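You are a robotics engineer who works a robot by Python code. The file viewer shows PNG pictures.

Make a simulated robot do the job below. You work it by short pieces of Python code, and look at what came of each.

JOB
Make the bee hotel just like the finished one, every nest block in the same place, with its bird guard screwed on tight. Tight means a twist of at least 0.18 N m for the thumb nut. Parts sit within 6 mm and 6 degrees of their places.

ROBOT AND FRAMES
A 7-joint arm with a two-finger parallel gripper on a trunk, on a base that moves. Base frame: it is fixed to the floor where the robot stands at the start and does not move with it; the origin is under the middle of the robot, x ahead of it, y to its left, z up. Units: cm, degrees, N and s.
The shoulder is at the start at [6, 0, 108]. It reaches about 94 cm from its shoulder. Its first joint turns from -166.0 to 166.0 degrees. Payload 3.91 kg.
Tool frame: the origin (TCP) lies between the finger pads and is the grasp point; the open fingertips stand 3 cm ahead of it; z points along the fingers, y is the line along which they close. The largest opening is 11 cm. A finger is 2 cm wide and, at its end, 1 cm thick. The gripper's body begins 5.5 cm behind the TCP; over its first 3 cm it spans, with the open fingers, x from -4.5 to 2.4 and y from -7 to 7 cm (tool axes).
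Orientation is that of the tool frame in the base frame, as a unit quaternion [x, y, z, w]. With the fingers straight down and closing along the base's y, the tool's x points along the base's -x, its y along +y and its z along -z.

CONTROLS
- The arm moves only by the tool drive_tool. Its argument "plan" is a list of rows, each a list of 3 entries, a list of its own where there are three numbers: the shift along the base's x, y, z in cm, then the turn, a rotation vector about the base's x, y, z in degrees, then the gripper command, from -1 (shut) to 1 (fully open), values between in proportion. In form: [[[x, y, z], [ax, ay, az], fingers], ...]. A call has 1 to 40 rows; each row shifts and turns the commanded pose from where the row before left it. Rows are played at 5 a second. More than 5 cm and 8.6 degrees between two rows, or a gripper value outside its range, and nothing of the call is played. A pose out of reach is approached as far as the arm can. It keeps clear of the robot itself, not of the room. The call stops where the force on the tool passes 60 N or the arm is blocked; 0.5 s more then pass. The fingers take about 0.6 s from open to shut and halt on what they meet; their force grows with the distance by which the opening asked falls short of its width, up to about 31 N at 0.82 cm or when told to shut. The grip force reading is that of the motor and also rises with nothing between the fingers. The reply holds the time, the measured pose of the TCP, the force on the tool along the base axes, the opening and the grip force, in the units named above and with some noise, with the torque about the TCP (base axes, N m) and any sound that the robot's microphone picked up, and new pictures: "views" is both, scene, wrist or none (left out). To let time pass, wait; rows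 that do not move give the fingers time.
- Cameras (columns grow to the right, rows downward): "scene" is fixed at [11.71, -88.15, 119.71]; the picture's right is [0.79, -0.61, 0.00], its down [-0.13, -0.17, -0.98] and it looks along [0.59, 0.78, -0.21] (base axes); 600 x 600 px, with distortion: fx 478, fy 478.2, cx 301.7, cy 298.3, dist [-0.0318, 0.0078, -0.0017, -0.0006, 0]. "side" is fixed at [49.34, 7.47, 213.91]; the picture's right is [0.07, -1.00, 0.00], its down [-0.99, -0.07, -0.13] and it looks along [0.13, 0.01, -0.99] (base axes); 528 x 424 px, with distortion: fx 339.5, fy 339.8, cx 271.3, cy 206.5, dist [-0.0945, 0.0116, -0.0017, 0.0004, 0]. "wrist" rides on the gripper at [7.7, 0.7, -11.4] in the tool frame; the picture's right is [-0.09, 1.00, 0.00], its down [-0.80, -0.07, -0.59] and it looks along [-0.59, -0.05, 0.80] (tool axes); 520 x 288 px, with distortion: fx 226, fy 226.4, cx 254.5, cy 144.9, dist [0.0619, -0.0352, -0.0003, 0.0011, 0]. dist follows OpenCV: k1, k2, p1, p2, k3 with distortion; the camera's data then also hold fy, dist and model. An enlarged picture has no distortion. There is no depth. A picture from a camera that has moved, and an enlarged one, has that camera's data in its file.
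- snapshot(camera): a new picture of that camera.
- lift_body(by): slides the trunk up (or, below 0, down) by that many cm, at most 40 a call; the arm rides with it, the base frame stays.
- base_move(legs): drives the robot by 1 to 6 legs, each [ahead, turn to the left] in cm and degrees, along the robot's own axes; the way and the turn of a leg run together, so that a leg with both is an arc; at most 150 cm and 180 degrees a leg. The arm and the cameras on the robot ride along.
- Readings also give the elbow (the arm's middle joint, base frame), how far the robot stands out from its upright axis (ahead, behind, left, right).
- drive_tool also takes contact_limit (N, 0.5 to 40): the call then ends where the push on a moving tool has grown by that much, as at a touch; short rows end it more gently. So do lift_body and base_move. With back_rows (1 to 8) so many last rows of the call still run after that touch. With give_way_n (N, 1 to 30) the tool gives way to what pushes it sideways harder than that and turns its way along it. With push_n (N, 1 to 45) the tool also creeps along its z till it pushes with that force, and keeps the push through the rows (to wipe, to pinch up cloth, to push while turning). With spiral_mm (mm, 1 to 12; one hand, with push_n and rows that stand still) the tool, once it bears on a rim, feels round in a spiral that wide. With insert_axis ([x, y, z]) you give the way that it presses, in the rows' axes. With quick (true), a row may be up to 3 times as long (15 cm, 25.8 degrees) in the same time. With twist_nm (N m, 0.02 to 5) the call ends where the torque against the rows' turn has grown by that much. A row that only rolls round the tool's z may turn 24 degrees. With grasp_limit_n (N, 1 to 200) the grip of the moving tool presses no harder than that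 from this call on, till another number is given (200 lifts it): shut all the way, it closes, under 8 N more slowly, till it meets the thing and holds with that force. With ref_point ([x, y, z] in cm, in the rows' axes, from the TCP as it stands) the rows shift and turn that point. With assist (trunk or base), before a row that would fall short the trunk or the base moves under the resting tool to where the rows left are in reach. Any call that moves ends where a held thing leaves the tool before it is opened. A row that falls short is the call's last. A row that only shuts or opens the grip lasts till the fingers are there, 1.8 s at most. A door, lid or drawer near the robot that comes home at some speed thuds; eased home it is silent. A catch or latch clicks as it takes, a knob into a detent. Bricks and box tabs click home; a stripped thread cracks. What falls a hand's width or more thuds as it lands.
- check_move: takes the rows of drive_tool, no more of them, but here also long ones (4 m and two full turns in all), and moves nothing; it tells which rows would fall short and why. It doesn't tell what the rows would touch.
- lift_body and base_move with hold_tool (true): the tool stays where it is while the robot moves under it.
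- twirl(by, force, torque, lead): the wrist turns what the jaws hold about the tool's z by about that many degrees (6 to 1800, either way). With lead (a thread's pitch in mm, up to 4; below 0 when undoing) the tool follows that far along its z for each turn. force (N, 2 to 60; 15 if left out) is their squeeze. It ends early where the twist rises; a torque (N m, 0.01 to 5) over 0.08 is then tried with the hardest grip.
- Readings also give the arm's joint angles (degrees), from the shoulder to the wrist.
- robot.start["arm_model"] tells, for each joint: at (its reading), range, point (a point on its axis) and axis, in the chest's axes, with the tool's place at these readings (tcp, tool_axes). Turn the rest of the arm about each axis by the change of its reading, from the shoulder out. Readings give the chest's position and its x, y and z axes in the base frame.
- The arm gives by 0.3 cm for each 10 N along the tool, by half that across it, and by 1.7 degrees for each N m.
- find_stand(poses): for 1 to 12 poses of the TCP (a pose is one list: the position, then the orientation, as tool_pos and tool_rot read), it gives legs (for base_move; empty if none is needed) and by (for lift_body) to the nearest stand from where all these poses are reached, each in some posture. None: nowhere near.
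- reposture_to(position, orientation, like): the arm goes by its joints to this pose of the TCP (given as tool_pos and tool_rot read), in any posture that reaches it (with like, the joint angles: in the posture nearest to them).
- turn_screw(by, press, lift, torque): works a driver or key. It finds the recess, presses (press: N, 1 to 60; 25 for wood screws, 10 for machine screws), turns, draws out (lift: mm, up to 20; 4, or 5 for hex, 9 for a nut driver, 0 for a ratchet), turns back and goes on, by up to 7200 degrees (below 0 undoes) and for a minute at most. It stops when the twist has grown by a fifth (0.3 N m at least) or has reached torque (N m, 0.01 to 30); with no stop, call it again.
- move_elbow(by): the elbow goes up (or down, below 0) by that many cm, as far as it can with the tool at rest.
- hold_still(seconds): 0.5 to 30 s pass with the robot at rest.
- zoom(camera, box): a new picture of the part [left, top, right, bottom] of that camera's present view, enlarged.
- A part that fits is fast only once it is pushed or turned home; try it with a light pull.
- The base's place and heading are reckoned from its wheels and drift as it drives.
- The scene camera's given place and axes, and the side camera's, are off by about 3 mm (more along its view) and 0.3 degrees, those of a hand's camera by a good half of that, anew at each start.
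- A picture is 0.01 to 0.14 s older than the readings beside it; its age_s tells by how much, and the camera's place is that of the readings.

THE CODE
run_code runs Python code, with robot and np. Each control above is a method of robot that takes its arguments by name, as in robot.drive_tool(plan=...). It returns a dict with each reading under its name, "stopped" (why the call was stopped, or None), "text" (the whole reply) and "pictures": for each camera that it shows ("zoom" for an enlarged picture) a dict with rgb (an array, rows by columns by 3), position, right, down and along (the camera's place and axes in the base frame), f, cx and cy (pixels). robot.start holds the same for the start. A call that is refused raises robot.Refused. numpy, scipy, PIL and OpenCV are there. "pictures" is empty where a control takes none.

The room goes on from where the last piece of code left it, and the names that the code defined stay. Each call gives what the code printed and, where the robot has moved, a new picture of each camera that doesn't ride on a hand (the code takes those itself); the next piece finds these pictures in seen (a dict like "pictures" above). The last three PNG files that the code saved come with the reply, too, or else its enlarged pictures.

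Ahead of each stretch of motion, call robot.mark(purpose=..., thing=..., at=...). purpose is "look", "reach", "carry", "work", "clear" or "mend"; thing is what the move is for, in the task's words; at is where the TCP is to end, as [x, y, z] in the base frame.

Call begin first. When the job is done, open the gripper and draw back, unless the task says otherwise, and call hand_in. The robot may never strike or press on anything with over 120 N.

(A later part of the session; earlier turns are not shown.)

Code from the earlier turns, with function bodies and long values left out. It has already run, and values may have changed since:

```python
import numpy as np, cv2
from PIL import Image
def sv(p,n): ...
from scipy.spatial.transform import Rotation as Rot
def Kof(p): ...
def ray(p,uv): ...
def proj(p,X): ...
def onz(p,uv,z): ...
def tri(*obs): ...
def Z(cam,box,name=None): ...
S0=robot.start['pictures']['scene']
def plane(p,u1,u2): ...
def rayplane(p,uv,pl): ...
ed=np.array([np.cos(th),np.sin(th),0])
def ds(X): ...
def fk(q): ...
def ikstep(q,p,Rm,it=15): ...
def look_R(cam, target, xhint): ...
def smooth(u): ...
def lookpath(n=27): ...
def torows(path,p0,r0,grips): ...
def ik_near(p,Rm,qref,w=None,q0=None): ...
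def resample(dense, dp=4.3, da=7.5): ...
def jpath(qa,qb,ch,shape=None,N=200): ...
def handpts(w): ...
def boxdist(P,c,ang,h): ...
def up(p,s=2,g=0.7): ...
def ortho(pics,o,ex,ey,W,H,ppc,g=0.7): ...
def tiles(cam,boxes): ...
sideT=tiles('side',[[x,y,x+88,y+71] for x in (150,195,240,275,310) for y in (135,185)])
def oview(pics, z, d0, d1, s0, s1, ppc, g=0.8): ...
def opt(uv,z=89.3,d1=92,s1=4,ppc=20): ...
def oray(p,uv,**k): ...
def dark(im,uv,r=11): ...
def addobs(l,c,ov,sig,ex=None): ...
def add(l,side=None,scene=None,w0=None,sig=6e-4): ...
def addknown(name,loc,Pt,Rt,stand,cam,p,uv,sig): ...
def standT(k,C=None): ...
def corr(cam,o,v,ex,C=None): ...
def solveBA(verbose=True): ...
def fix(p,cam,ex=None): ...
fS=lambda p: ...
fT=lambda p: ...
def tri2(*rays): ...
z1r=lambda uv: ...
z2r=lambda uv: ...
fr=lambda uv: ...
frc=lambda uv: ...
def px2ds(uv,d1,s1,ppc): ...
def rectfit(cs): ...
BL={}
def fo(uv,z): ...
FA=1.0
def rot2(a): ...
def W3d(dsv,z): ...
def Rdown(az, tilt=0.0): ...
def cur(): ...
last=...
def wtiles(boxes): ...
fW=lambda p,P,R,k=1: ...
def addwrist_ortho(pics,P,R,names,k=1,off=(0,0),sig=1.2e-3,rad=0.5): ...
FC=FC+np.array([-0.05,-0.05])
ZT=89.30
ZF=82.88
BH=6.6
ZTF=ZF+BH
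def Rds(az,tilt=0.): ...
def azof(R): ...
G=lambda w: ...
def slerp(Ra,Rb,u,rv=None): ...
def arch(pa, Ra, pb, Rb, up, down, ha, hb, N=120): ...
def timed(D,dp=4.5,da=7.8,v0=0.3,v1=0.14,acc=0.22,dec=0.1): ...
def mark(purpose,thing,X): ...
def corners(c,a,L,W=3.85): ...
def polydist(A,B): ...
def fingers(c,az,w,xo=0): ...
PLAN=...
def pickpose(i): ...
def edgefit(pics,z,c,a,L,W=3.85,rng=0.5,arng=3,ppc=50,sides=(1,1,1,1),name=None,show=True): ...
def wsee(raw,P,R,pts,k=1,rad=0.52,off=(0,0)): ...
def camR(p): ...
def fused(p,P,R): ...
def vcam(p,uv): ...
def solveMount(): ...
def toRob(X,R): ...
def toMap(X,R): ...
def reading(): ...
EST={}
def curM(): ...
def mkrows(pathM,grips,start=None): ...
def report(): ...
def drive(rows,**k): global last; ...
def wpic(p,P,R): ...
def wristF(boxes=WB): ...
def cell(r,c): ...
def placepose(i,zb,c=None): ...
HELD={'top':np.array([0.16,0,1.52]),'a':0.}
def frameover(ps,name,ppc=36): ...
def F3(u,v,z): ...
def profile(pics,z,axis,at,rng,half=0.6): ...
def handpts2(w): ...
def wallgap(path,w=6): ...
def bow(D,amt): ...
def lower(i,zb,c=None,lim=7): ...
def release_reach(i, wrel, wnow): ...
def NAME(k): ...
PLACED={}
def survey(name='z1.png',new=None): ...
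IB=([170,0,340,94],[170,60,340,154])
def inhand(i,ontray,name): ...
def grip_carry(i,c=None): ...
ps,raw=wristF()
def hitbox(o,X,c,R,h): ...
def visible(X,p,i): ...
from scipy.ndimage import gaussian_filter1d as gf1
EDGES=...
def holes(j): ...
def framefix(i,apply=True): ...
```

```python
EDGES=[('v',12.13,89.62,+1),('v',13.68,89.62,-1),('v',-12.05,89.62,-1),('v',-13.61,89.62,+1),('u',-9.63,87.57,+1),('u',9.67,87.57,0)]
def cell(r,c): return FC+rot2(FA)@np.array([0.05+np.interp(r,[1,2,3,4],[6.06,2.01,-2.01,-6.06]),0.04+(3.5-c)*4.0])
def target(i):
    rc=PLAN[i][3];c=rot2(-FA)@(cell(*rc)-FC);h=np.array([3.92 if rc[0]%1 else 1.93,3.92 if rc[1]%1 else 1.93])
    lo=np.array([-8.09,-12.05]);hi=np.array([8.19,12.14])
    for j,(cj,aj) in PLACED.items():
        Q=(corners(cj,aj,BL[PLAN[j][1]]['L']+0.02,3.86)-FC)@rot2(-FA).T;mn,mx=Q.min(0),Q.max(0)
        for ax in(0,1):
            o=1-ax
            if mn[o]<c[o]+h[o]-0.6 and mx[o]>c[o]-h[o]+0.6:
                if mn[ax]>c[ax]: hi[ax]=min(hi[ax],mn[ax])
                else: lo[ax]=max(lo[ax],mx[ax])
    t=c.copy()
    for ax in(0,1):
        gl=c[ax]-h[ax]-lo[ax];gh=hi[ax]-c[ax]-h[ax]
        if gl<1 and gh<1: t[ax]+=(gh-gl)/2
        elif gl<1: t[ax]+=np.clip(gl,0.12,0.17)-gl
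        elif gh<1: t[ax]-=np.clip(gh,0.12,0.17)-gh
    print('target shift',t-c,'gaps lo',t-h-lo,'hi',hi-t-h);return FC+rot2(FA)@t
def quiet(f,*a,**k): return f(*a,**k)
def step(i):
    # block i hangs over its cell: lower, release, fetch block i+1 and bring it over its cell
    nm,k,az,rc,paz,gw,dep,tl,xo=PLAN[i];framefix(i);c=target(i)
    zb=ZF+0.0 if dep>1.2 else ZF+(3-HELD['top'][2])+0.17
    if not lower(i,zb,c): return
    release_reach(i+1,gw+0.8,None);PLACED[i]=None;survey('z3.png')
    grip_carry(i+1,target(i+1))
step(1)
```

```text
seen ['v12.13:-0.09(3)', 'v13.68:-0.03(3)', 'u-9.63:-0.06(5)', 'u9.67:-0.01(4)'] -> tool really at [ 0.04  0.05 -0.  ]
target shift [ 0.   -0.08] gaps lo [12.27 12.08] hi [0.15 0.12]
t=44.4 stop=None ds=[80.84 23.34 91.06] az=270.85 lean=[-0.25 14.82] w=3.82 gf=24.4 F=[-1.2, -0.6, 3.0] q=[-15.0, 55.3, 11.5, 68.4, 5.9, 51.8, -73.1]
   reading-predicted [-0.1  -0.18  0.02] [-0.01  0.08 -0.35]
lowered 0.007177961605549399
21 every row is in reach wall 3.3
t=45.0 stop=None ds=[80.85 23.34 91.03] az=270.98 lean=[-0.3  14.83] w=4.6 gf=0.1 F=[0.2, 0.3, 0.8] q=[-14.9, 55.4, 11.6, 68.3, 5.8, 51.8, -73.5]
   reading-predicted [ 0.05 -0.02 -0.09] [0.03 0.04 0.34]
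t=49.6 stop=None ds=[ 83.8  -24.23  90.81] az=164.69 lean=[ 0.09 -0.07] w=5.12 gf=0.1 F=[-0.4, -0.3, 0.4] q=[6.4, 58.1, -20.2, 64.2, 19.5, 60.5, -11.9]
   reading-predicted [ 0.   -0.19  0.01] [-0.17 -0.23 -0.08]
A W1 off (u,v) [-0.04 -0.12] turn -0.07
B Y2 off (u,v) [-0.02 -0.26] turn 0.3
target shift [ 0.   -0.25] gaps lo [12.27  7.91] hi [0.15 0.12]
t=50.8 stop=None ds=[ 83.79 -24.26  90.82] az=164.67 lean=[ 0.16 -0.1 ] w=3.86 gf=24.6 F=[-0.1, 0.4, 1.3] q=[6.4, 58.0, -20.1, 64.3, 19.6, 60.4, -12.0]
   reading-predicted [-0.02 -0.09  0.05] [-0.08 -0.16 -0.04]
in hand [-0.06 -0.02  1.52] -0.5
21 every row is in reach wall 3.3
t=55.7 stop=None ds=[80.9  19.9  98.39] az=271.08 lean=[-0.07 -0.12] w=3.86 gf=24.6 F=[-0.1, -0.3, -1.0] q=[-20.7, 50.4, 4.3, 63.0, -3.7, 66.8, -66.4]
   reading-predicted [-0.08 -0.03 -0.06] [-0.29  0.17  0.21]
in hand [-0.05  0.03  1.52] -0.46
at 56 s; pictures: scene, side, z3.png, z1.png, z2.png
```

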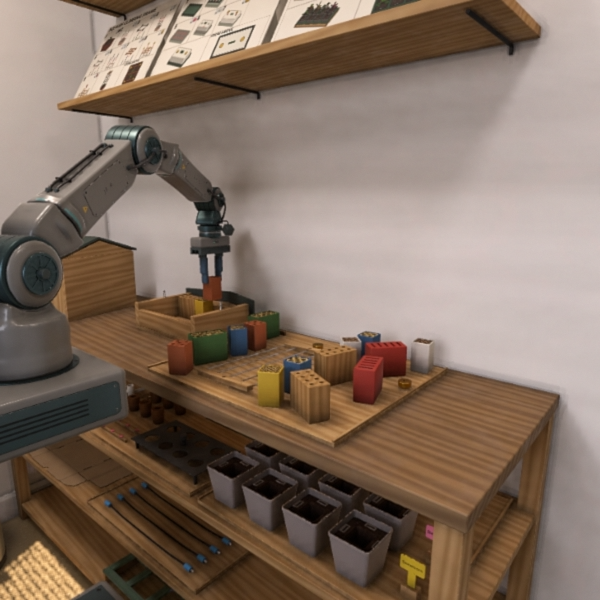

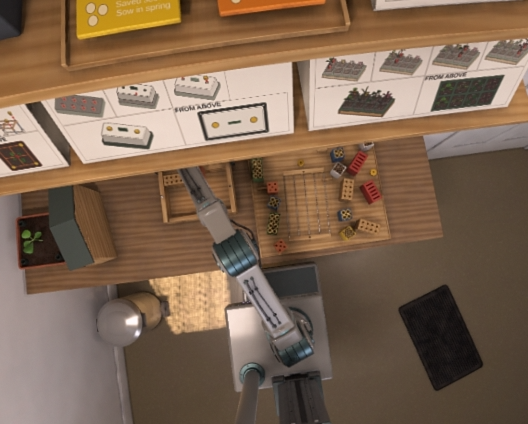

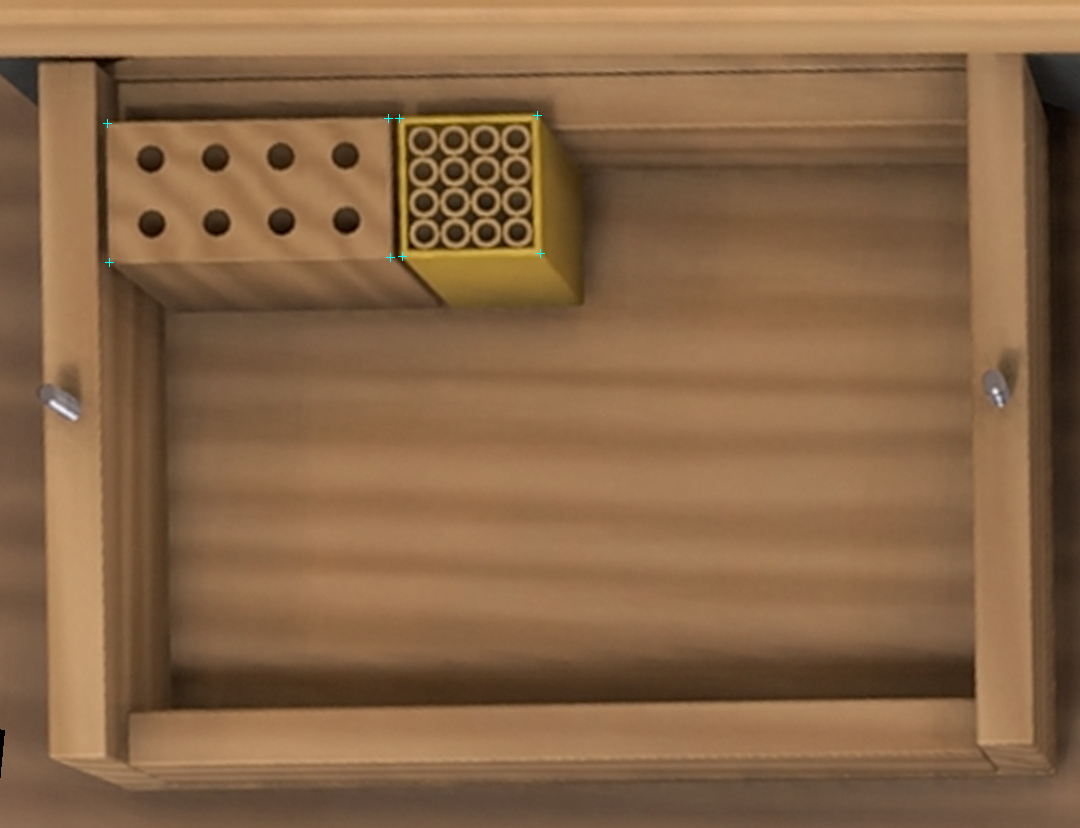

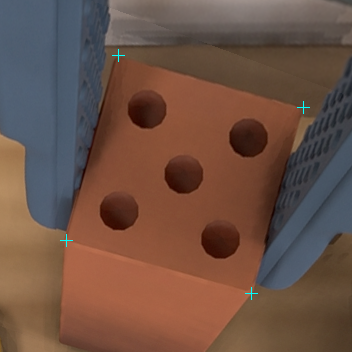

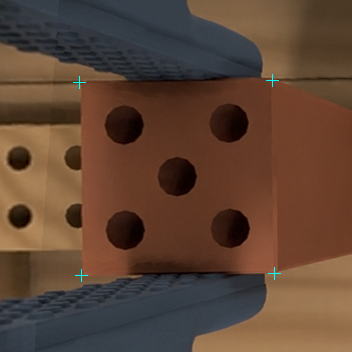

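```python
for b in BL.values():
    if b['L']>6: b['L']=7.85
CMD={'P':EST['P']+W3d([0.08,0.07],0),'R':EST['R']}
def cmdM(): return CMD['P'].copy(),CMD['R']
def mkrows(pathM,grips,start=None):
    P,R=toRob(*(cmdM() if start is None else start))
    return torows([toRob(p,r_) for p,r_ in pathM],P,R,grips)
def drive(rows,**k):
    global last
    P,R=toRob(*cmdM())
    for a,b_,g in rows: P=P+a;R=Rot.from_rotvec(np.radians(b_))*R
    Pp,Rp=toMap(P,R)
    last=robot.drive_tool(plan=rows,**k);Pm,Rm=reading();Pm=Pm+W3d([0.04,0],0)
    inn=Pm-Pp;ang=np.degrees((Rm*Rp.inv()).as_rotvec())
    if last['stopped'] is None and np.linalg.norm(inn)<0.4 and np.linalg.norm(ang)<0.9:
        EST['P']=Pp+0.65*inn;EST['R']=slerp(Rp,Rm,0.75);CMD['P']=Pp+0.15*inn;CMD['R']=slerp(Rp,Rm,0.15)
    else: EST['P'],EST['R']=Pm,Rm;CMD['P'],CMD['R']=Pm,Rm
    report();print('   reading-cmd',ds(inn),ds(ang));return last
def target(i):
    rc=PLAN[i][3];c=rot2(-FA)@(cell(*rc)-FC);h=np.array([3.93 if rc[0]%1 else 1.93,3.93 if rc[1]%1 else 1.93])
    lo=np.array([-8.09,-12.05]);hi=np.array([8.19,12.14])
    for j,(cj,aj) in PLACED.items():
        Q=(corners(cj,aj,BL[PLAN[j][1]]['L'],3.85)-FC)@rot2(-FA).T;mn,mx=Q.min(0),Q.max(0)
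        for ax in(0,1):
            o=1-ax
            if mn[o]<c[o]+h[o]-0.6 and mx[o]>c[o]-h[o]+0.6:
                if mn[ax]>c[ax]: hi[ax]=min(hi[ax],mn[ax])
                else: lo[ax]=max(lo[ax],mx[ax])
    t=c.copy();fin=c.copy()
    for ax in(0,1):
        gl=c[ax]-h[ax]-lo[ax];gh=hi[ax]-c[ax]-h[ax]
        if gl<1 and gh<1: t[ax]+=(gh-gl)/2;fin[ax]=t[ax]
        elif gl<1: t[ax]+=max(gl,0.25)-gl
        elif gh<1: t[ax]-=max(gh,0.25)-gh
    print('entry shift',t-c,'gaps lo',t-h-lo,'hi',hi-t-h);return FC+rot2(FA)@t,FC+rot2(FA)@fin
def lower(i,zb,ce,cf,lim=7):
    Pc,Rc=cmdM();Pe,Rt=placepose(i,zb,ce);Pt,_=placepose(i,zb,cf);dz=Pc[2]-Pt[2]
    path=[(np.r_[Pe[:2]+(Pt-Pe)[:2]*f,Pc[2]-h],Rt) for h,f in((0.5,0),(dz*0.4,0),(dz*0.68,0),(dz-0.9,0.55),(dz-0.3,1),(dz,1))]
    rows=mkrows(path,G(PLAN[i][5]-0.7));drive(rows,contact_limit=lim)
    ok=curM()[0][2]-Pt[2]<0.3;print('lowered' if ok else 'STOPPED HIGH',round(curM()[0][2]-Pt[2],2));return ok
def step(i,nxt=True,dv=(0,0)):
    nm,k,az,rc,paz,gw,dep,tl,xo=PLAN[i];x=framefix(i,False);ce,cf=target(i);cf=cf+rot2(FA)@np.array(dv)
    real=EST['P']+W3d(rot2(FA)@x[:2],x[2]);print('real-cmd',ds(real-CMD['P']));CMD['P']=CMD['P']+0.3*(real-CMD['P'])
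    zb=ZF+0.03 if dep>1.2 else ZF+(3-HELD['top'][2])+0.2
    if not lower(i,zb,ce,cf): return
    if nxt:
        release_reach(i+1,gw+0.8,None);PLACED[i]=None;survey('z3.png')
        grip_carry(i+1,target(i+1)[0])
step(2,dv=(0,0.05))
```

```text
seen ['u-9.63:-0.12(4)', 'u9.67:-0.03(4)'] -> tool really at [ 0.06  0.   -0.05]
entry shift [-0.1  -0.37] gaps lo [12.17  7.79] hi [0.25 0.25]
real-cmd [-0.02 -0.07 -0.05]
t=59.2 stop=None ds=[80.97 20.21 90.98] az=271.19 lean=[-0.1 -0.2] w=3.86 gf=24.9 F=[0.4, -0.8, -0.8] q=[-21.6, 55.7, 2.9, 65.4, -2.9, 59.2, -66.5]
   reading-cmd [ 0.06  0.   -0.08] [-0.27  0.13  0.25]
lowered -0.05
24 every row is in reach wall 5.1
t=59.9 stop=None ds=[80.9  20.23 90.97] az=271.20 lean=[0.21 0.05] w=4.65 gf=0.0 F=[0.1, -0.1, 0.0] q=[-21.5, 55.3, 3.0, 66.3, -2.9, 58.2, -66.6]
   reading-cmd [-0.06  0.03 -0.08] [ 0.12 -0.3   0.22]
t=65.4 stop=None ds=[ 76.97 -39.28  90.78] az=139.28 lean=[ 0.02 -0.24] w=5.09 gf=0.1 F=[0.3, -0.6, -0.2] q=[18.2, 58.6, -25.5, 64.9, 24.5, 61.3, -3.7]
   reading-cmd [ 0.   -0.02 -0.03] [-0.33 -0.03 -0.06]
A W1 off (u,v) [-0.03 -0.06] turn 0.14
B Y2 off (u,v) [-0.   -0.16] turn 0.37
C O3 off (u,v) [-0.08 -0.01] turn 0.0
entry shift [-0.08 -0.12] gaps lo [8.17 4.04] hi [0.25 0.25]
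t=66.0 stop=None ds=[ 76.97 -39.28  90.79] az=139.29 lean=[ 0.04 -0.26] w=3.87 gf=24.3 F=[-0.2, 1.6, 1.6] q=[18.2, 58.6, -25.5, 64.9, 24.5, 61.2, -3.7]
   reading-cmd [ 0.01 -0.01 -0.01] [-0.29 -0.04 -0.04]
in hand [-1.34  0.01  1.49] 0.34
20 every row is in reach wall 9.4
t=70.5 stop=None ds=[77.52 16.02 98.45] az=180.96 lean=[0.06 0.01] w=3.87 gf=24.5 F=[0.1, 0.3, -1.5] q=[-30.2, 43.5, -15.5, 78.0, 12.2, 60.0, 11.6]
   reading-cmd [-0.08 -0.03  0.09] [ 0.01 -0.07 -0.06]
in hand [-1.25  0.03  1.49] 0.33
at 71 s; pictures: scene, side, z3.png, z1.png, z2.png
```

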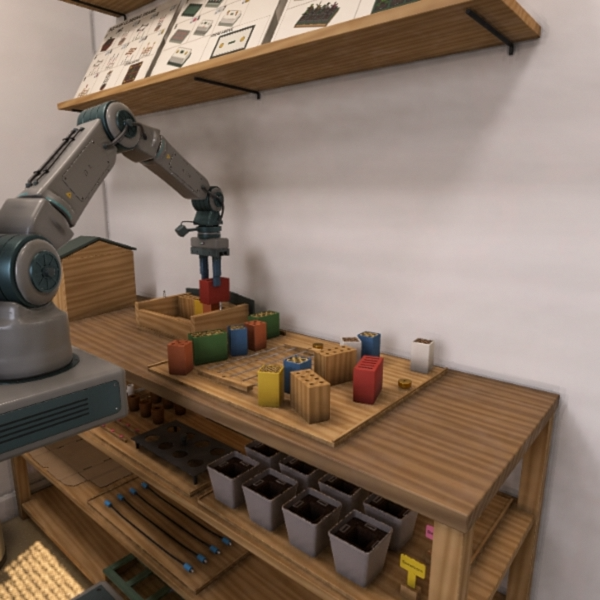

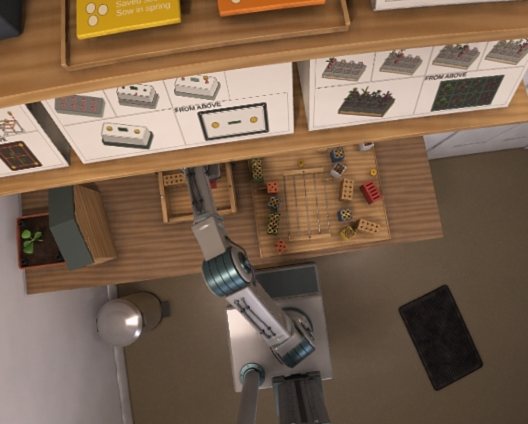

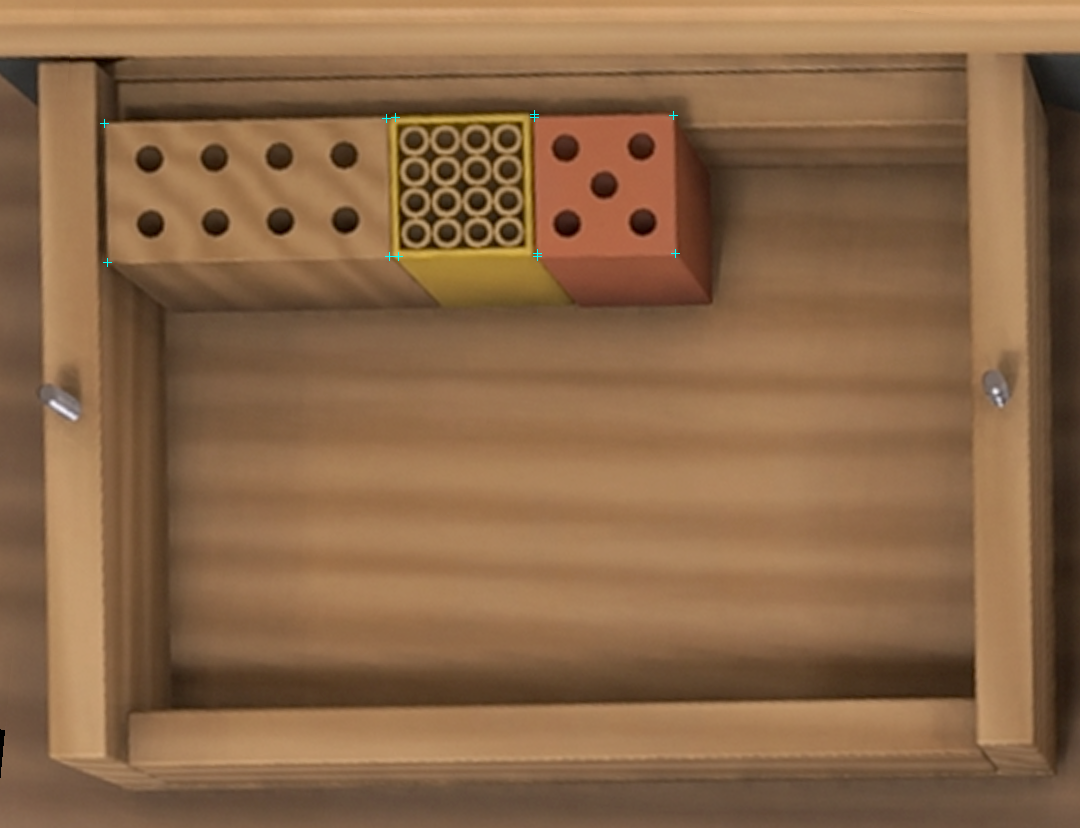

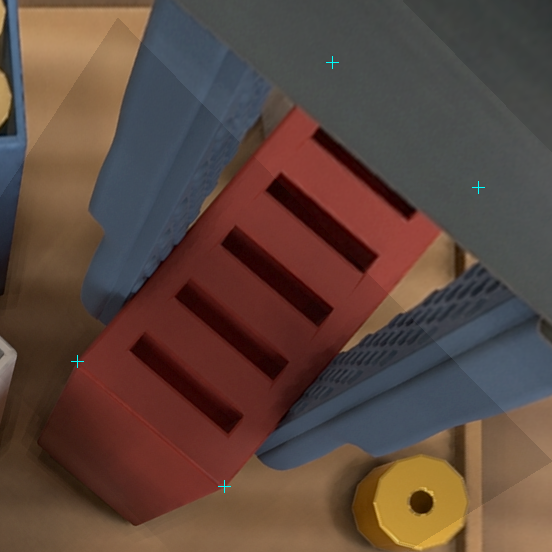

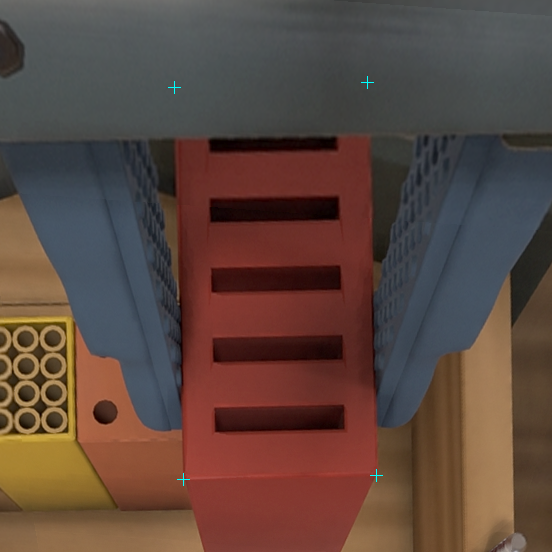

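```python
def pattern(k):
    t=k.rstrip('123');S=[];ang=np.arange(16)*np.pi/8;cs=np.c_[np.cos(ang),np.sin(ang)]
    def ring(c,rb,rd): 
        for e in cs: S.append((*(c+e*rb),1));S.append((*(c+e*rd),-1))
    grid=lambda nx,ny,px,py:[np.array([(i-(nx-1)/2)*px,(j-(ny-1)/2)*py]) for i in range(nx) for j in range(ny)]
    if t=='W': [ring(c,0.44,0.28) for c in grid(4,2,1.8,1.8)];dz=0
    if t=='O': [ring(c,0.45,0.29) for c in grid(2,2,2.1,2.1)+[np.zeros(2)]];dz=0
    if t=='Y': [ring(c,0.35,0.19) for c in grid(4,4,0.86,0.86)];dz=0.08
    if t=='Wh': [ring(c,0.47,0.28) for c in grid(3,3,1.15,1.15)];dz=0.08
    if t=='B': [ring(c,0.70,0.47) for c in grid(2,2,1.72,1.72)];dz=0.08
    if t=='G': [ring(c,0.72,0.48) for c in grid(4,2,1.78,1.75)];dz=0.08
    if t=='R':
        dz=0
        for c in grid(5,1,1.39,0):
            for y in np.linspace(-1.1,1.1,6):
                for sx in(-1,1): S.append((c[0]+sx*0.34,y,1));S.append((c[0]+sx*0.17,y,-1))
            for x in(-.12,0,.12):
                for sy in(-1,1): S+=[(c[0]+x,sy*1.37,1),(c[0]+x,sy*1.19,-1)]*2
    return np.array(S),dz
def patfit(pics,z,c,a,k,rng=0.35,arng=2,ppc=50,name=None,keep=None):
    S,dz=pattern(k);L=BL[k]['L'];h=L/2+1.6;im=oview(pics,z-dz,c[0]-h,c[0]+h,c[1]-h,c[1]+h,ppc)
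    if keep is not None: S=S[keep(c+S[:,:2]@rot2(a).T)]
    f=np.log(cv2.GaussianBlur(im.astype(np.float32),(0,0),2.5)[...,:2].mean(2)+25)
    topx=lambda P:np.stack([(c[1]+h-P[...,1])*ppc,(c[0]+h-P[...,0])*ppc],-1)
    from scipy.ndimage import map_coordinates as mc
    def score(x):
        uv=topx(c+x[:2]+S[:,:2]@rot2(a+x[2]).T);return float((mc(f,[uv[:,1],uv[:,0]],order=1,mode='nearest')*S[:,2]).mean())
    x=max((np.array([x,y,aa]) for x in np.arange(-rng,rng+.01,0.07) for y in np.arange(-rng,rng+.01,0.07) for aa in np.arange(-arng,arng+.01,1.0)),key=score)
    for st in (0.035,0.015,0.006):
        for it in range(3): x=max([x+np.array([i*st,j*st,k_*st*12]) for i in(-1,0,1) for j in(-1,0,1) for k_ in(-1,0,1)],key=score)
    for p in topx(corners(c+x[:2],a+x[2],L)): cv2.drawMarker(im,tuple(int(round(v)) for v in p),(0,255,255),cv2.MARKER_CROSS,12,1)
    if name: Image.fromarray(im).save(name)
    return c+x[:2],a+x[2],score(x)
# test on the start pictures of the tray
sideF2=[fT(p) for p in sideT]
for k in('G1','G2','B1','B2','B3','Wh1','Y1','R1','R2','W2','O1'):
    b=BL[k];c,a,s_=patfit(sideF2,ZT,b['c'],b['a'],k);print(k,c-b['c'],round(a-b['a'],2),round(s_,2))
def survey(name='z1.png'):
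    ps=[fT(Z('side',b)) for b in([150,150,238,221],[160,160,248,231])];im=oview(ps,ZTF,63,86,7,37,32).copy();txt=[]
    for i in PLACED:
        nm,k,az,rc,paz,gw,dep,tl,xo=PLAN[i];L=BL[k]['L'];a0=FA+(90 if rc[1]%1 else 0)
        c,a,s_=patfit(ps,ZTF,cell(*rc),a0,k);PLACED[i]=(c,a);o=rot2(-FA)@(c-cell(*rc))
        txt.append(f'{nm}({o[0]:+.2f},{o[1]:+.2f},{a-a0:+.1f}|{s_:.2f})')
        for p in corners(c,a,L): cv2.drawMarker(im,(int(round((37-p[1])*32)),int(round((86-p[0])*32))),(0,255,255),cv2.MARKER_CROSS,8,1)
    print('survey',' '.join(txt));Image.fromarray(im).save(name)
def inhand(i,ontray,name):
    nm,k,az,rc,paz,gw,dep,tl,xo=PLAN[i];b=BL[k];P,R=curM();ps,raw=wristF(([130,0,390,144],[130,50,390,194]))
    if ontray: z=ZT;c0=b['c'];a0=b['a']
    else: t=P+R.apply(HELD['top']);z=t[2];c0=ds(t)[:2];a0=azof(R)+(90 if gw>6 else 0)
    keep=lambda Q:R.inv().apply(np.array([W3d(q,z) for q in Q])-P)[:,0]>-2.3-(1.0 if tl else 0)
    c,a,_=patfit(ps,z,c0,a0,k,name=name,keep=keep);h=R.inv().apply(W3d(c,z)-P);da=(a-azof(R)+45)%90-45
    print('in hand',h,round(da,2));return h,da
inhand(3,False,'z1.png')
def boxover(i,name,box=None):
    P,R=curM();t=P+R.apply(HELD['top']);c=ds(t)[:2];a=azof(R)+(90 if PLAN[i][5]>6 else 0);L=BL[PLAN[i][1]]['L']
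    m=proj(fS(S0),t-[0,0,3])[0];p=fS(Z('scene',[int(m[0]-50),int(m[1]-50),int(m[0]+50),int(m[1]+50)]));im=p['rgb'].copy()
    for z in(t[2],t[2]-BH+0.25):
        for q in corners(c,a,L): cv2.drawMarker(im,tuple(int(round(v)) for v in proj(p,W3d(q,z))[0]),(0,255,255),cv2.MARKER_CROSS,7,1)
    Image.fromarray(im).save(name)
boxover(3,'z2.png')
```

```text
G1 [0.04 0.03] -0.24 0.48
G2 [0.03 0.03] -0.49 0.41
B1 [0.08 0.  ] 0.04 0.51
B2 [ 0.   -0.03] 0.42 0.49
B3 [0.01 0.01] -0.42 0.43
Wh1 [ 0.01 -0.01] -0.11 0.33
Y1 [-0.01  0.02] 0.65 0.32
R1 [-0.03 -0.01] 0.11 0.43
R2 [-0.06 -0.01] 0.31 0.37
W2 [0.01 0.  ] -0.18 0.41
O1 [0.03 0.01] -0.11 0.51
in hand [-1.27  0.02  1.49] 0.36
at 71 s; pictures: z1.png, z2.png
```

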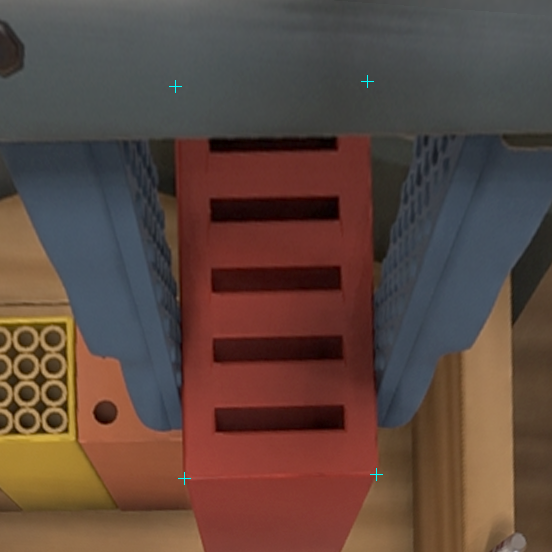

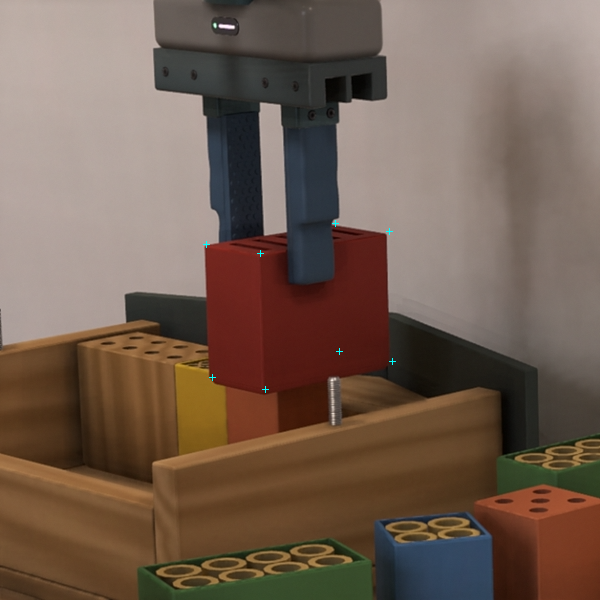

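```python
def grip_carry(i,c=None):
    nm,k,az,rc,paz,gw,dep,tl,xo=PLAN[i]
    drive([[[0,0,0],[0,0,0],G(gw-0.75)]]);assert abs(last['grip_width']-gw)<0.3
    h,da=inhand(i,True,None);assert abs(h[1])<0.25
    HELD['top']=np.array([h[0],0,h[2]]);HELD['a']=float(np.clip(0.7*da,-1,1))
    Pc,Rc=cmdM();Pp,Rp=placepose(i,90.3,c)
    D=bow(arch(Pc,Rc,Pp,Rp,6.5,0,6,5.5),2.5 if min(BL[k]['c'][0],cell(*rc)[0])>77 else 0);path=timed(D);rows=mkrows(path,G(gw-0.75))
    lo=min(p[2] for p,_ in path if abs(ds(p)[1]-9)<6 and abs(ds(p)[0]-74.9)<6) if any(abs(ds(p)[1]-9)<6 and abs(ds(p)[0]-74.9)<6 for p,_ in path) else None
    ck=robot.check_move(plan=rows)['text'];wg=wallgap(path,gw);print(len(rows),ck,'wall',wg,'stud gap',studgap(D,i));assert ck.startswith('every') and wg>1.2 and studgap(D,i)>0.5
    mark('carry',NAME(k),placepose(i,ZF,c)[0]);drive(rows);assert last['stopped'] is None and abs(last['grip_width']-gw)<0.3
    h2,da=inhand(i,False,'z1.png');HELD['top'][0]=h2[0];boxover(i,'z2.png')
STUDS=[np.array([74.42,34.95]),np.array([74.85,9.15])]
def studgap(D,i):
    L=BL[PLAN[i][1]]['L'];h=np.array([L/2,1.93,3.3]) if PLAN[i][5]<6 else np.array([1.93,3.93,3.3]);m=99
    for p,R in D:
        c=p+R.apply(HELD['top'])-[0,0,3.3]
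        for s_ in STUDS: m=min(m,boxdist(W3d(s_,min(91.85,c[2])),c,azof(R)+12,h)[0]-0.25)
    return round(float(m),2)
def lower(i,zb,ce,cf,lim=7):
    Pc,Rc=cmdM();Pe,Rt=placepose(i,zb,ce);Pt,_=placepose(i,zb,cf);dz=Pc[2]-Pt[2]
    path=[(np.r_[Pe[:2]+(Pt-Pe)[:2]*f,Pc[2]-h],Rt) for h,f in((0.5,0),(dz*0.4,0),(dz*0.68,0),(dz-0.9,0.55),(dz-0.3,1),(dz,1))]
    rows=mkrows(path,G(PLAN[i][5]-0.75));drive(rows,contact_limit=lim)
    ok=curM()[0][2]-Pt[2]<0.3;print('lowered' if ok else 'STOPPED HIGH',round(curM()[0][2]-Pt[2],2));return ok
def release_reach(i,wrel,wnow):
    nm,k,az,rc,paz,gw,dep,tl,xo=PLAN[i];Pc,Rc=cmdM();Pg,Rg=pickpose(i)
    D=bow(arch(Pc,Rc,Pg,Rg,3.0,3.0,7,7),3 if (BL[k]['c'][0]>78 and ds(Pc)[0]>77) else 0);path=timed(D)
    gr=np.interp(np.arange(len(path)),[0,2,6],[G(wrel),G(wrel),G(gw+1.3)]);rows=mkrows(path,gr)
    ck=robot.check_move(plan=rows)['text'];wg=wallgap(path,gw+1.3);print(len(rows),ck,'wall',wg)
    assert ck.startswith('every') and wg>1.2
    mark('clear',NAME(PLAN[i-1][1]),Pc+[0,0,4]);drive([[[0,0,0],[0,0,0],G(wrel)]])
    mark('reach',NAME(k),Pg);drive(mkrows(path,gr))
HELD['top'][0]=-1.24;HELD['a']=0.25
step(3,dv=(0.03,0.05))
```

```text
seen ['v12.13:-0.11(3)', 'v13.68:-0.07(6)', 'v-12.05:-0.08(3)', 'v-13.61:-0.06(8)', 'u9.67:+0.09(2)', 'Ax8:(+0.06,-0.06)'] -> tool really at [-0.06  0.07 -0.  ]
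entry shift [-0.08 -0.12] gaps lo [8.17 4.04] hi [0.25 0.25]
real-cmd [-0.1   0.05  0.04]
t=73.9 stop=None ds=[77.69 16.17 91.06] az=180.87 lean=[ 0.13 -0.03] w=3.87 gf=24.1 F=[0.1, 0.2, 0.9] q=[-30.3, 49.6, -15.5, 79.8, 14.8, 52.4, 10.0]
   reading-cmd [-0.12 -0.06  0.09] [-0.04 -0.17  0.16]
lowered 0.06
18 every row is in reach wall 4.9
t=74.5 stop=None ds=[77.7  16.18 91.07] az=180.88 lean=[ 0.13 -0.03] w=4.65 gf=0.1 F=[0.7, -0.1, 0.2] q=[-30.3, 49.6, -15.5, 79.7, 14.8, 52.5, 10.0]
   reading-cmd [-0.08 -0.04  0.07] [-0.04 -0.14  0.15]
t=78.6 stop=None ds=[ 82.37 -33.07  90.81] az=184.31 lean=[0.11 0.03] w=5.14 gf=0.1 F=[0.3, -0.4, -0.4] q=[17.4, 60.4, -14.9, 57.6, 14.5, 63.4, -35.7]
   reading-cmd [0.09 0.09 0.01] [ 0.04 -0.14 -0.29]
survey A(-0.02,-0.08,+0.2|0.36) B(-0.00,-0.01,+0.1|0.31) C(-0.06,+0.02,+0.3|0.35) D(-0.03,+0.08,+0.2|0.35)
entry shift [-0.1   0.02] gaps lo [12.17  0.18] hi [0.25 0.18]
t=79.3 stop=None ds=[ 82.26 -33.11  90.75] az=184.29 lean=[0.11 0.03] w=3.82 gf=28.1 F=[-0.6, 0.1, 1.2] q=[17.4, 60.4, -14.8, 57.7, 14.5, 63.4, -35.8]
   reading-cmd [-0.08  0.   -0.09] [ 0.03 -0.11 -0.25]
in hand [-0.05  0.    1.45] -0.18
18 every row is in reach wall 4.9 stud gap 3.43
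t=83.4 stop=None ds=[80.99 12.1  98.35] az=271.13 lean=[0.02 0.03] w=3.82 gf=27.5 F=[-0.6, -0.1, -0.4] q=[-13.9, 45.9, 4.1, 71.7, -3.2, 62.4, -73.0]
   reading-cmd [ 0.02 -0.13  0.  ] [ 0.04 -0.03  0.  ]
in hand [-0.06  0.01  1.45] -0.24
at 83 s; pictures: scene, side, z3.png, z1.png, z2.png
```

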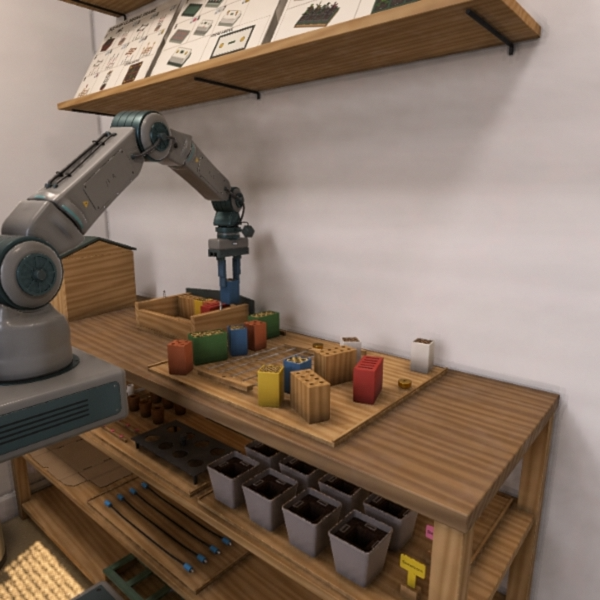

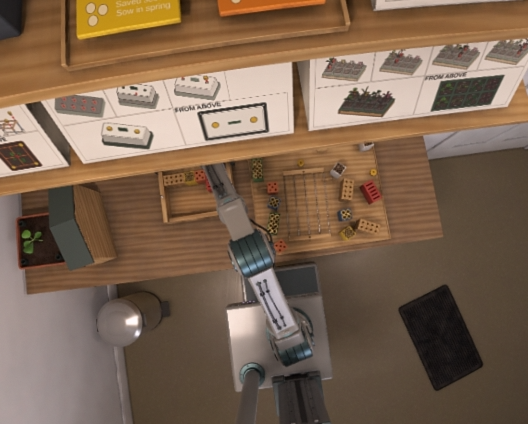

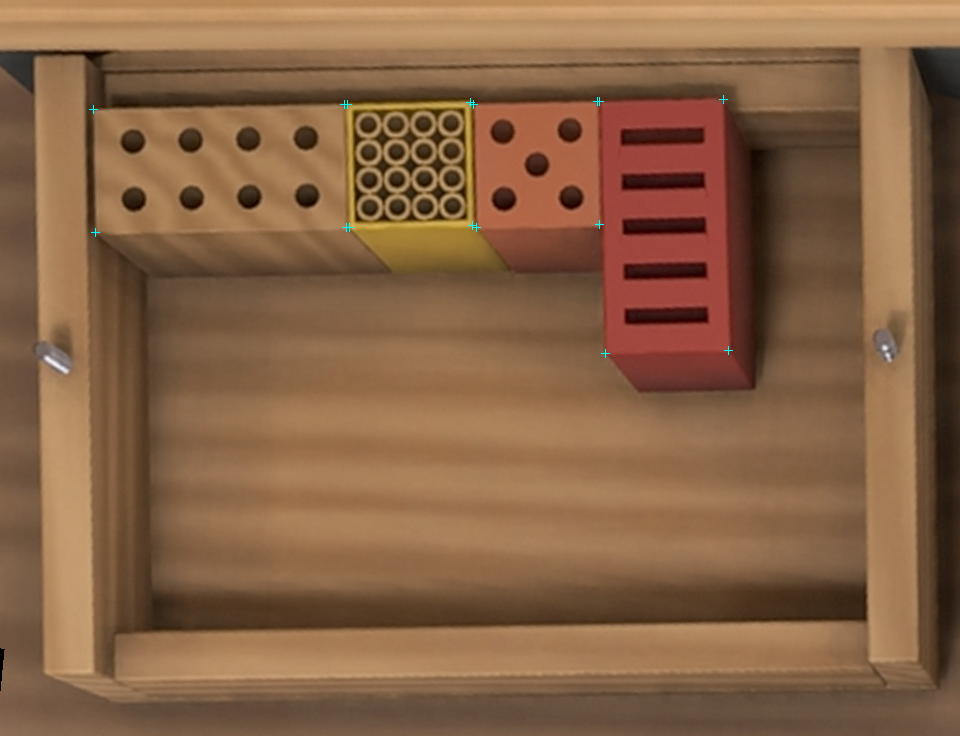

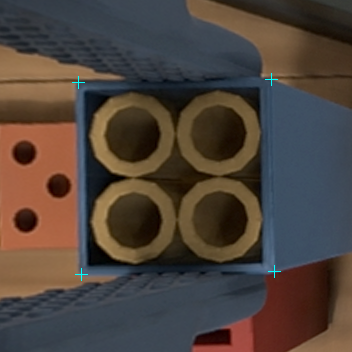

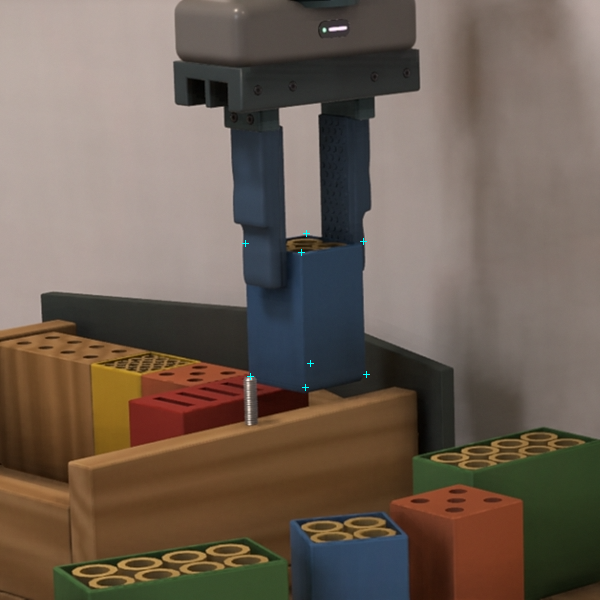

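```python
step(4,dv=(0.03,0))
```

```text
seen ['v-12.05:-0.03(5)', 'v-13.61:-0.03(4)', 'u-9.63:-0.06(4)', 'u9.67:+0.02(1)', 'Cx2:(+0.03,+0.02)'] -> tool really at [-0.01  0.03 -0.06]
entry shift [-0.1   0.02] gaps lo [12.17  0.18] hi [0.25 0.18]
real-cmd [ 0.   -0.03 -0.06]
t=86.9 stop=None ds=[81.12 12.16 90.94] az=271.02 lean=[-0.03  0.06] w=3.82 gf=26.9 F=[-0.5, -0.9, -0.4] q=[-13.8, 51.5, 4.1, 73.9, -3.9, 54.7, -72.5]
   reading-cmd [ 0.03 -0.03 -0.02] [ 0.07  0.03 -0.13]
lowered -0.01
20 every row is in reach wall 4.8
t=87.5 stop=None ds=[81.14 12.15 90.93] az=271.01 lean=[-0.03  0.06] w=4.61 gf=0.1 F=[-0.4, -0.7, 0.5] q=[-13.8, 51.6, 4.1, 73.9, -3.9, 54.7, -72.5]
   reading-cmd [ 0.04 -0.03 -0.03] [ 0.06  0.03 -0.12]
t=92.0 stop=None ds=[ 66.12 -43.53  90.82] az=289.12 lean=[-0.12  0.01] w=9.09 gf=0.0 F=[1.0, 0.1, 0.4] q=[42.9, 47.0, 4.6, 83.8, -4.6, 49.6, -146.0]
   reading-cmd [ 0.08 -0.1   0.04] [ 0.01  0.17 -0.28]
survey A(-0.02,-0.08,+0.2|0.36) B(-0.00,-0.01,+0.1|0.30) C(-0.06,+0.02,+0.3|0.35) D(-0.03,+0.08,+0.2|0.35) E(-0.03,+0.03,-0.1|0.42)
entry shift [ 0.08 -0.08] gaps lo [ 0.25 20.08] hi [4.14 0.25]
t=92.8 stop=None ds=[ 66.13 -43.47  90.83] az=289.35 lean=[-0.2  -0.04] w=7.83 gf=30.7 F=[-0.1, 0.3, 0.0] q=[42.9, 47.0, 4.7, 83.7, -4.7, 49.6, -146.1]
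   reading-cmd [0.08 0.03 0.04] [-0.06  0.23  0.08]
in hand [-0.07  0.02  1.54] 0.22
24 every row is in reach wall 15.4 stud gap 0.75
t=98.0 stop=None ds=[70.59 31.92 98.44] az=271.14 lean=[-0.04 -0.08] w=7.83 gf=30.9 F=[-0.3, 0.1, -2.0] q=[-30.9, 45.5, 10.3, 72.9, -8.3, 62.3, -49.4]
   reading-cmd [-0.18  0.04  0.01] [-0.1   0.06  0.39]
in hand [-0.06  0.02  1.54] 0.24
at 98 s; pictures: scene, side, z3.png, z1.png, z2.png
```

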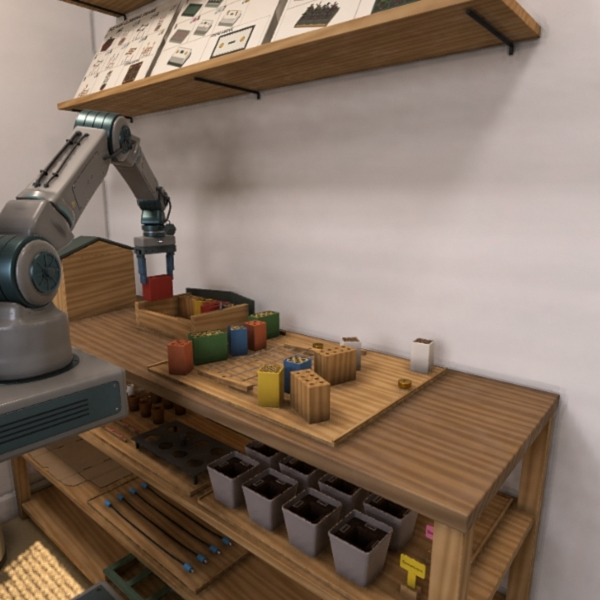

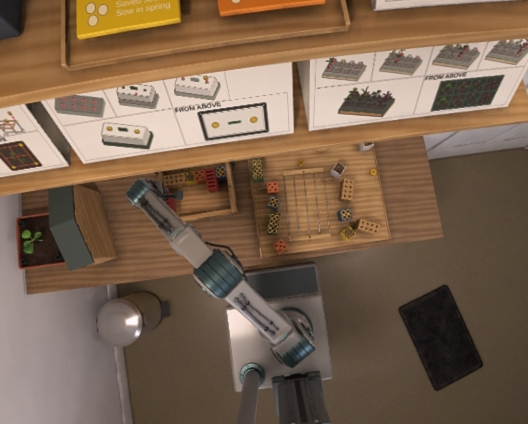

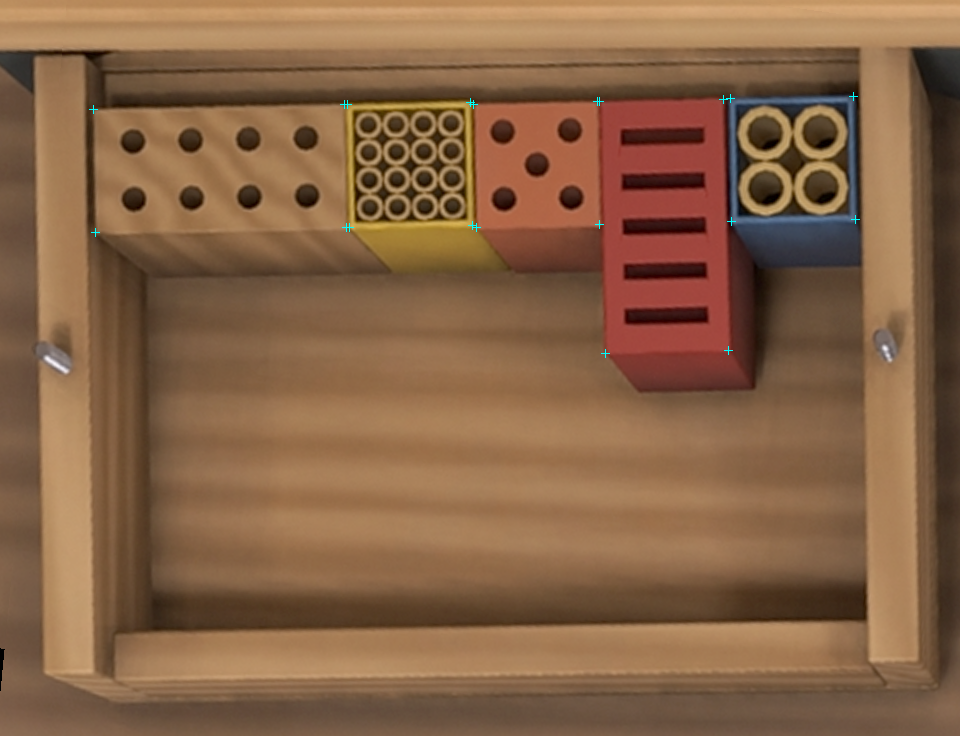

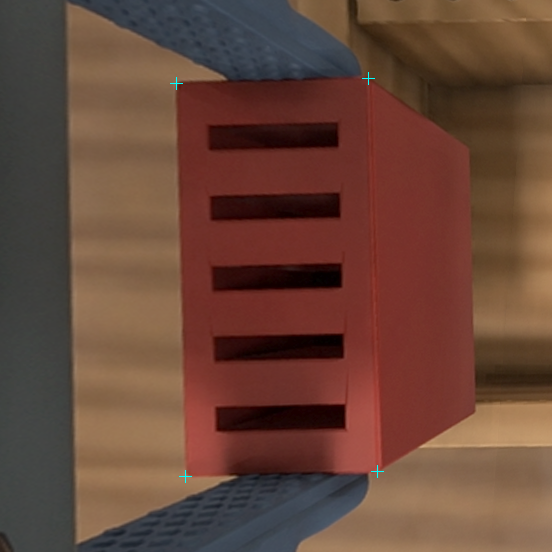

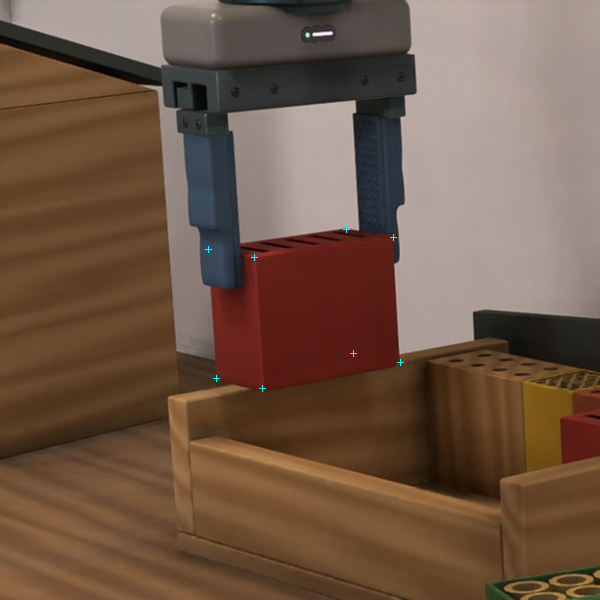

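```python
step(5)
```

```text
seen ['v12.13:-0.13(3)', 'v13.68:-0.11(3)', 'u-9.63:-0.01(7)', 'u9.67:+0.08(2)', 'Ax8:(+0.01,-0.10)'] -> tool really at [-0.01  0.11 -0.02]
entry shift [ 0.08 -0.08] gaps lo [ 0.25 20.08] hi [4.14 0.25]
real-cmd [-0.1   0.13 -0.02]
t=101.5 stop=None ds=[70.6  31.99 91.01] az=270.76 lean=[-0.12 -0.12] w=7.83 gf=30.8 F=[0.2, 0.8, -1.0] q=[-31.1, 51.2, 9.7, 75.3, -9.2, 54.4, -48.2]
   reading-cmd [-0.05  0.03 -0.05] [-0.16  0.15 -0.11]
lowered -0.03
25 every row is in reach wall 4.9
t=102.0 stop=None ds=[70.66 31.96 91.12] az=270.76 lean=[-0.11 -0.1 ] w=8.66 gf=0.1 F=[0.2, -0.1, 0.2] q=[-31.1, 51.1, 9.7, 75.3, -9.2, 54.5, -48.2]
   reading-cmd [ 0.06 -0.03  0.13] [-0.1   0.12 -0.09]
t=107.5 stop=None ds=[ 84.51 -45.12  90.89] az=187.92 lean=[18.57  2.45] w=5.19 gf=0.0 F=[-0.2, 0.6, -0.8] q=[34.0, 66.1, -3.5, 46.2, 19.7, 55.0, -52.6]
   reading-cmd [ 0.02 -0.03  0.04] [-0.15 -0.13 -0.12]
survey A(-0.02,-0.08,+0.2|0.35) B(-0.00,-0.01,+0.1|0.30) C(-0.06,+0.02,+0.3|0.35) D(-0.03,+0.08,+0.2|0.35) E(-0.03,+0.03,-0.1|0.42) J(+0.04,-0.03,-0.1|0.33)
entry shift [ 0.1  -0.14] gaps lo [ 0.25 16.02] hi [8.14 0.25]
t=108.3 stop=None ds=[ 84.52 -45.13  90.88] az=187.92 lean=[18.58  2.44] w=3.83 gf=24.9 F=[0.3, -0.5, 0.7] q=[34.0, 66.1, -3.5, 46.1, 19.7, 55.0, -52.6]
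   reading-cmd [ 0.03 -0.04  0.02] [-0.13 -0.11 -0.1 ]
in hand [-0.51 -0.    1.85] 0.05
23 every row is in reach wall 4.9 stud gap 1.65
t=113.4 stop=None ds=[68.78 26.86 98.47] az=271.02 lean=[-0.25 18.85] w=3.83 gf=24.8 F=[-0.1, 0.1, -1.2] q=[-13.1, 36.5, 20.7, 94.3, 7.2, 41.9, -67.1]
   reading-cmd [-0.02  0.12 -0.02] [ 0.28 -0.1   0.03]
in hand [-0.51 -0.01  1.85] -0.24
at 113 s; pictures: scene, side, z3.png, z1.png, z2.png
```

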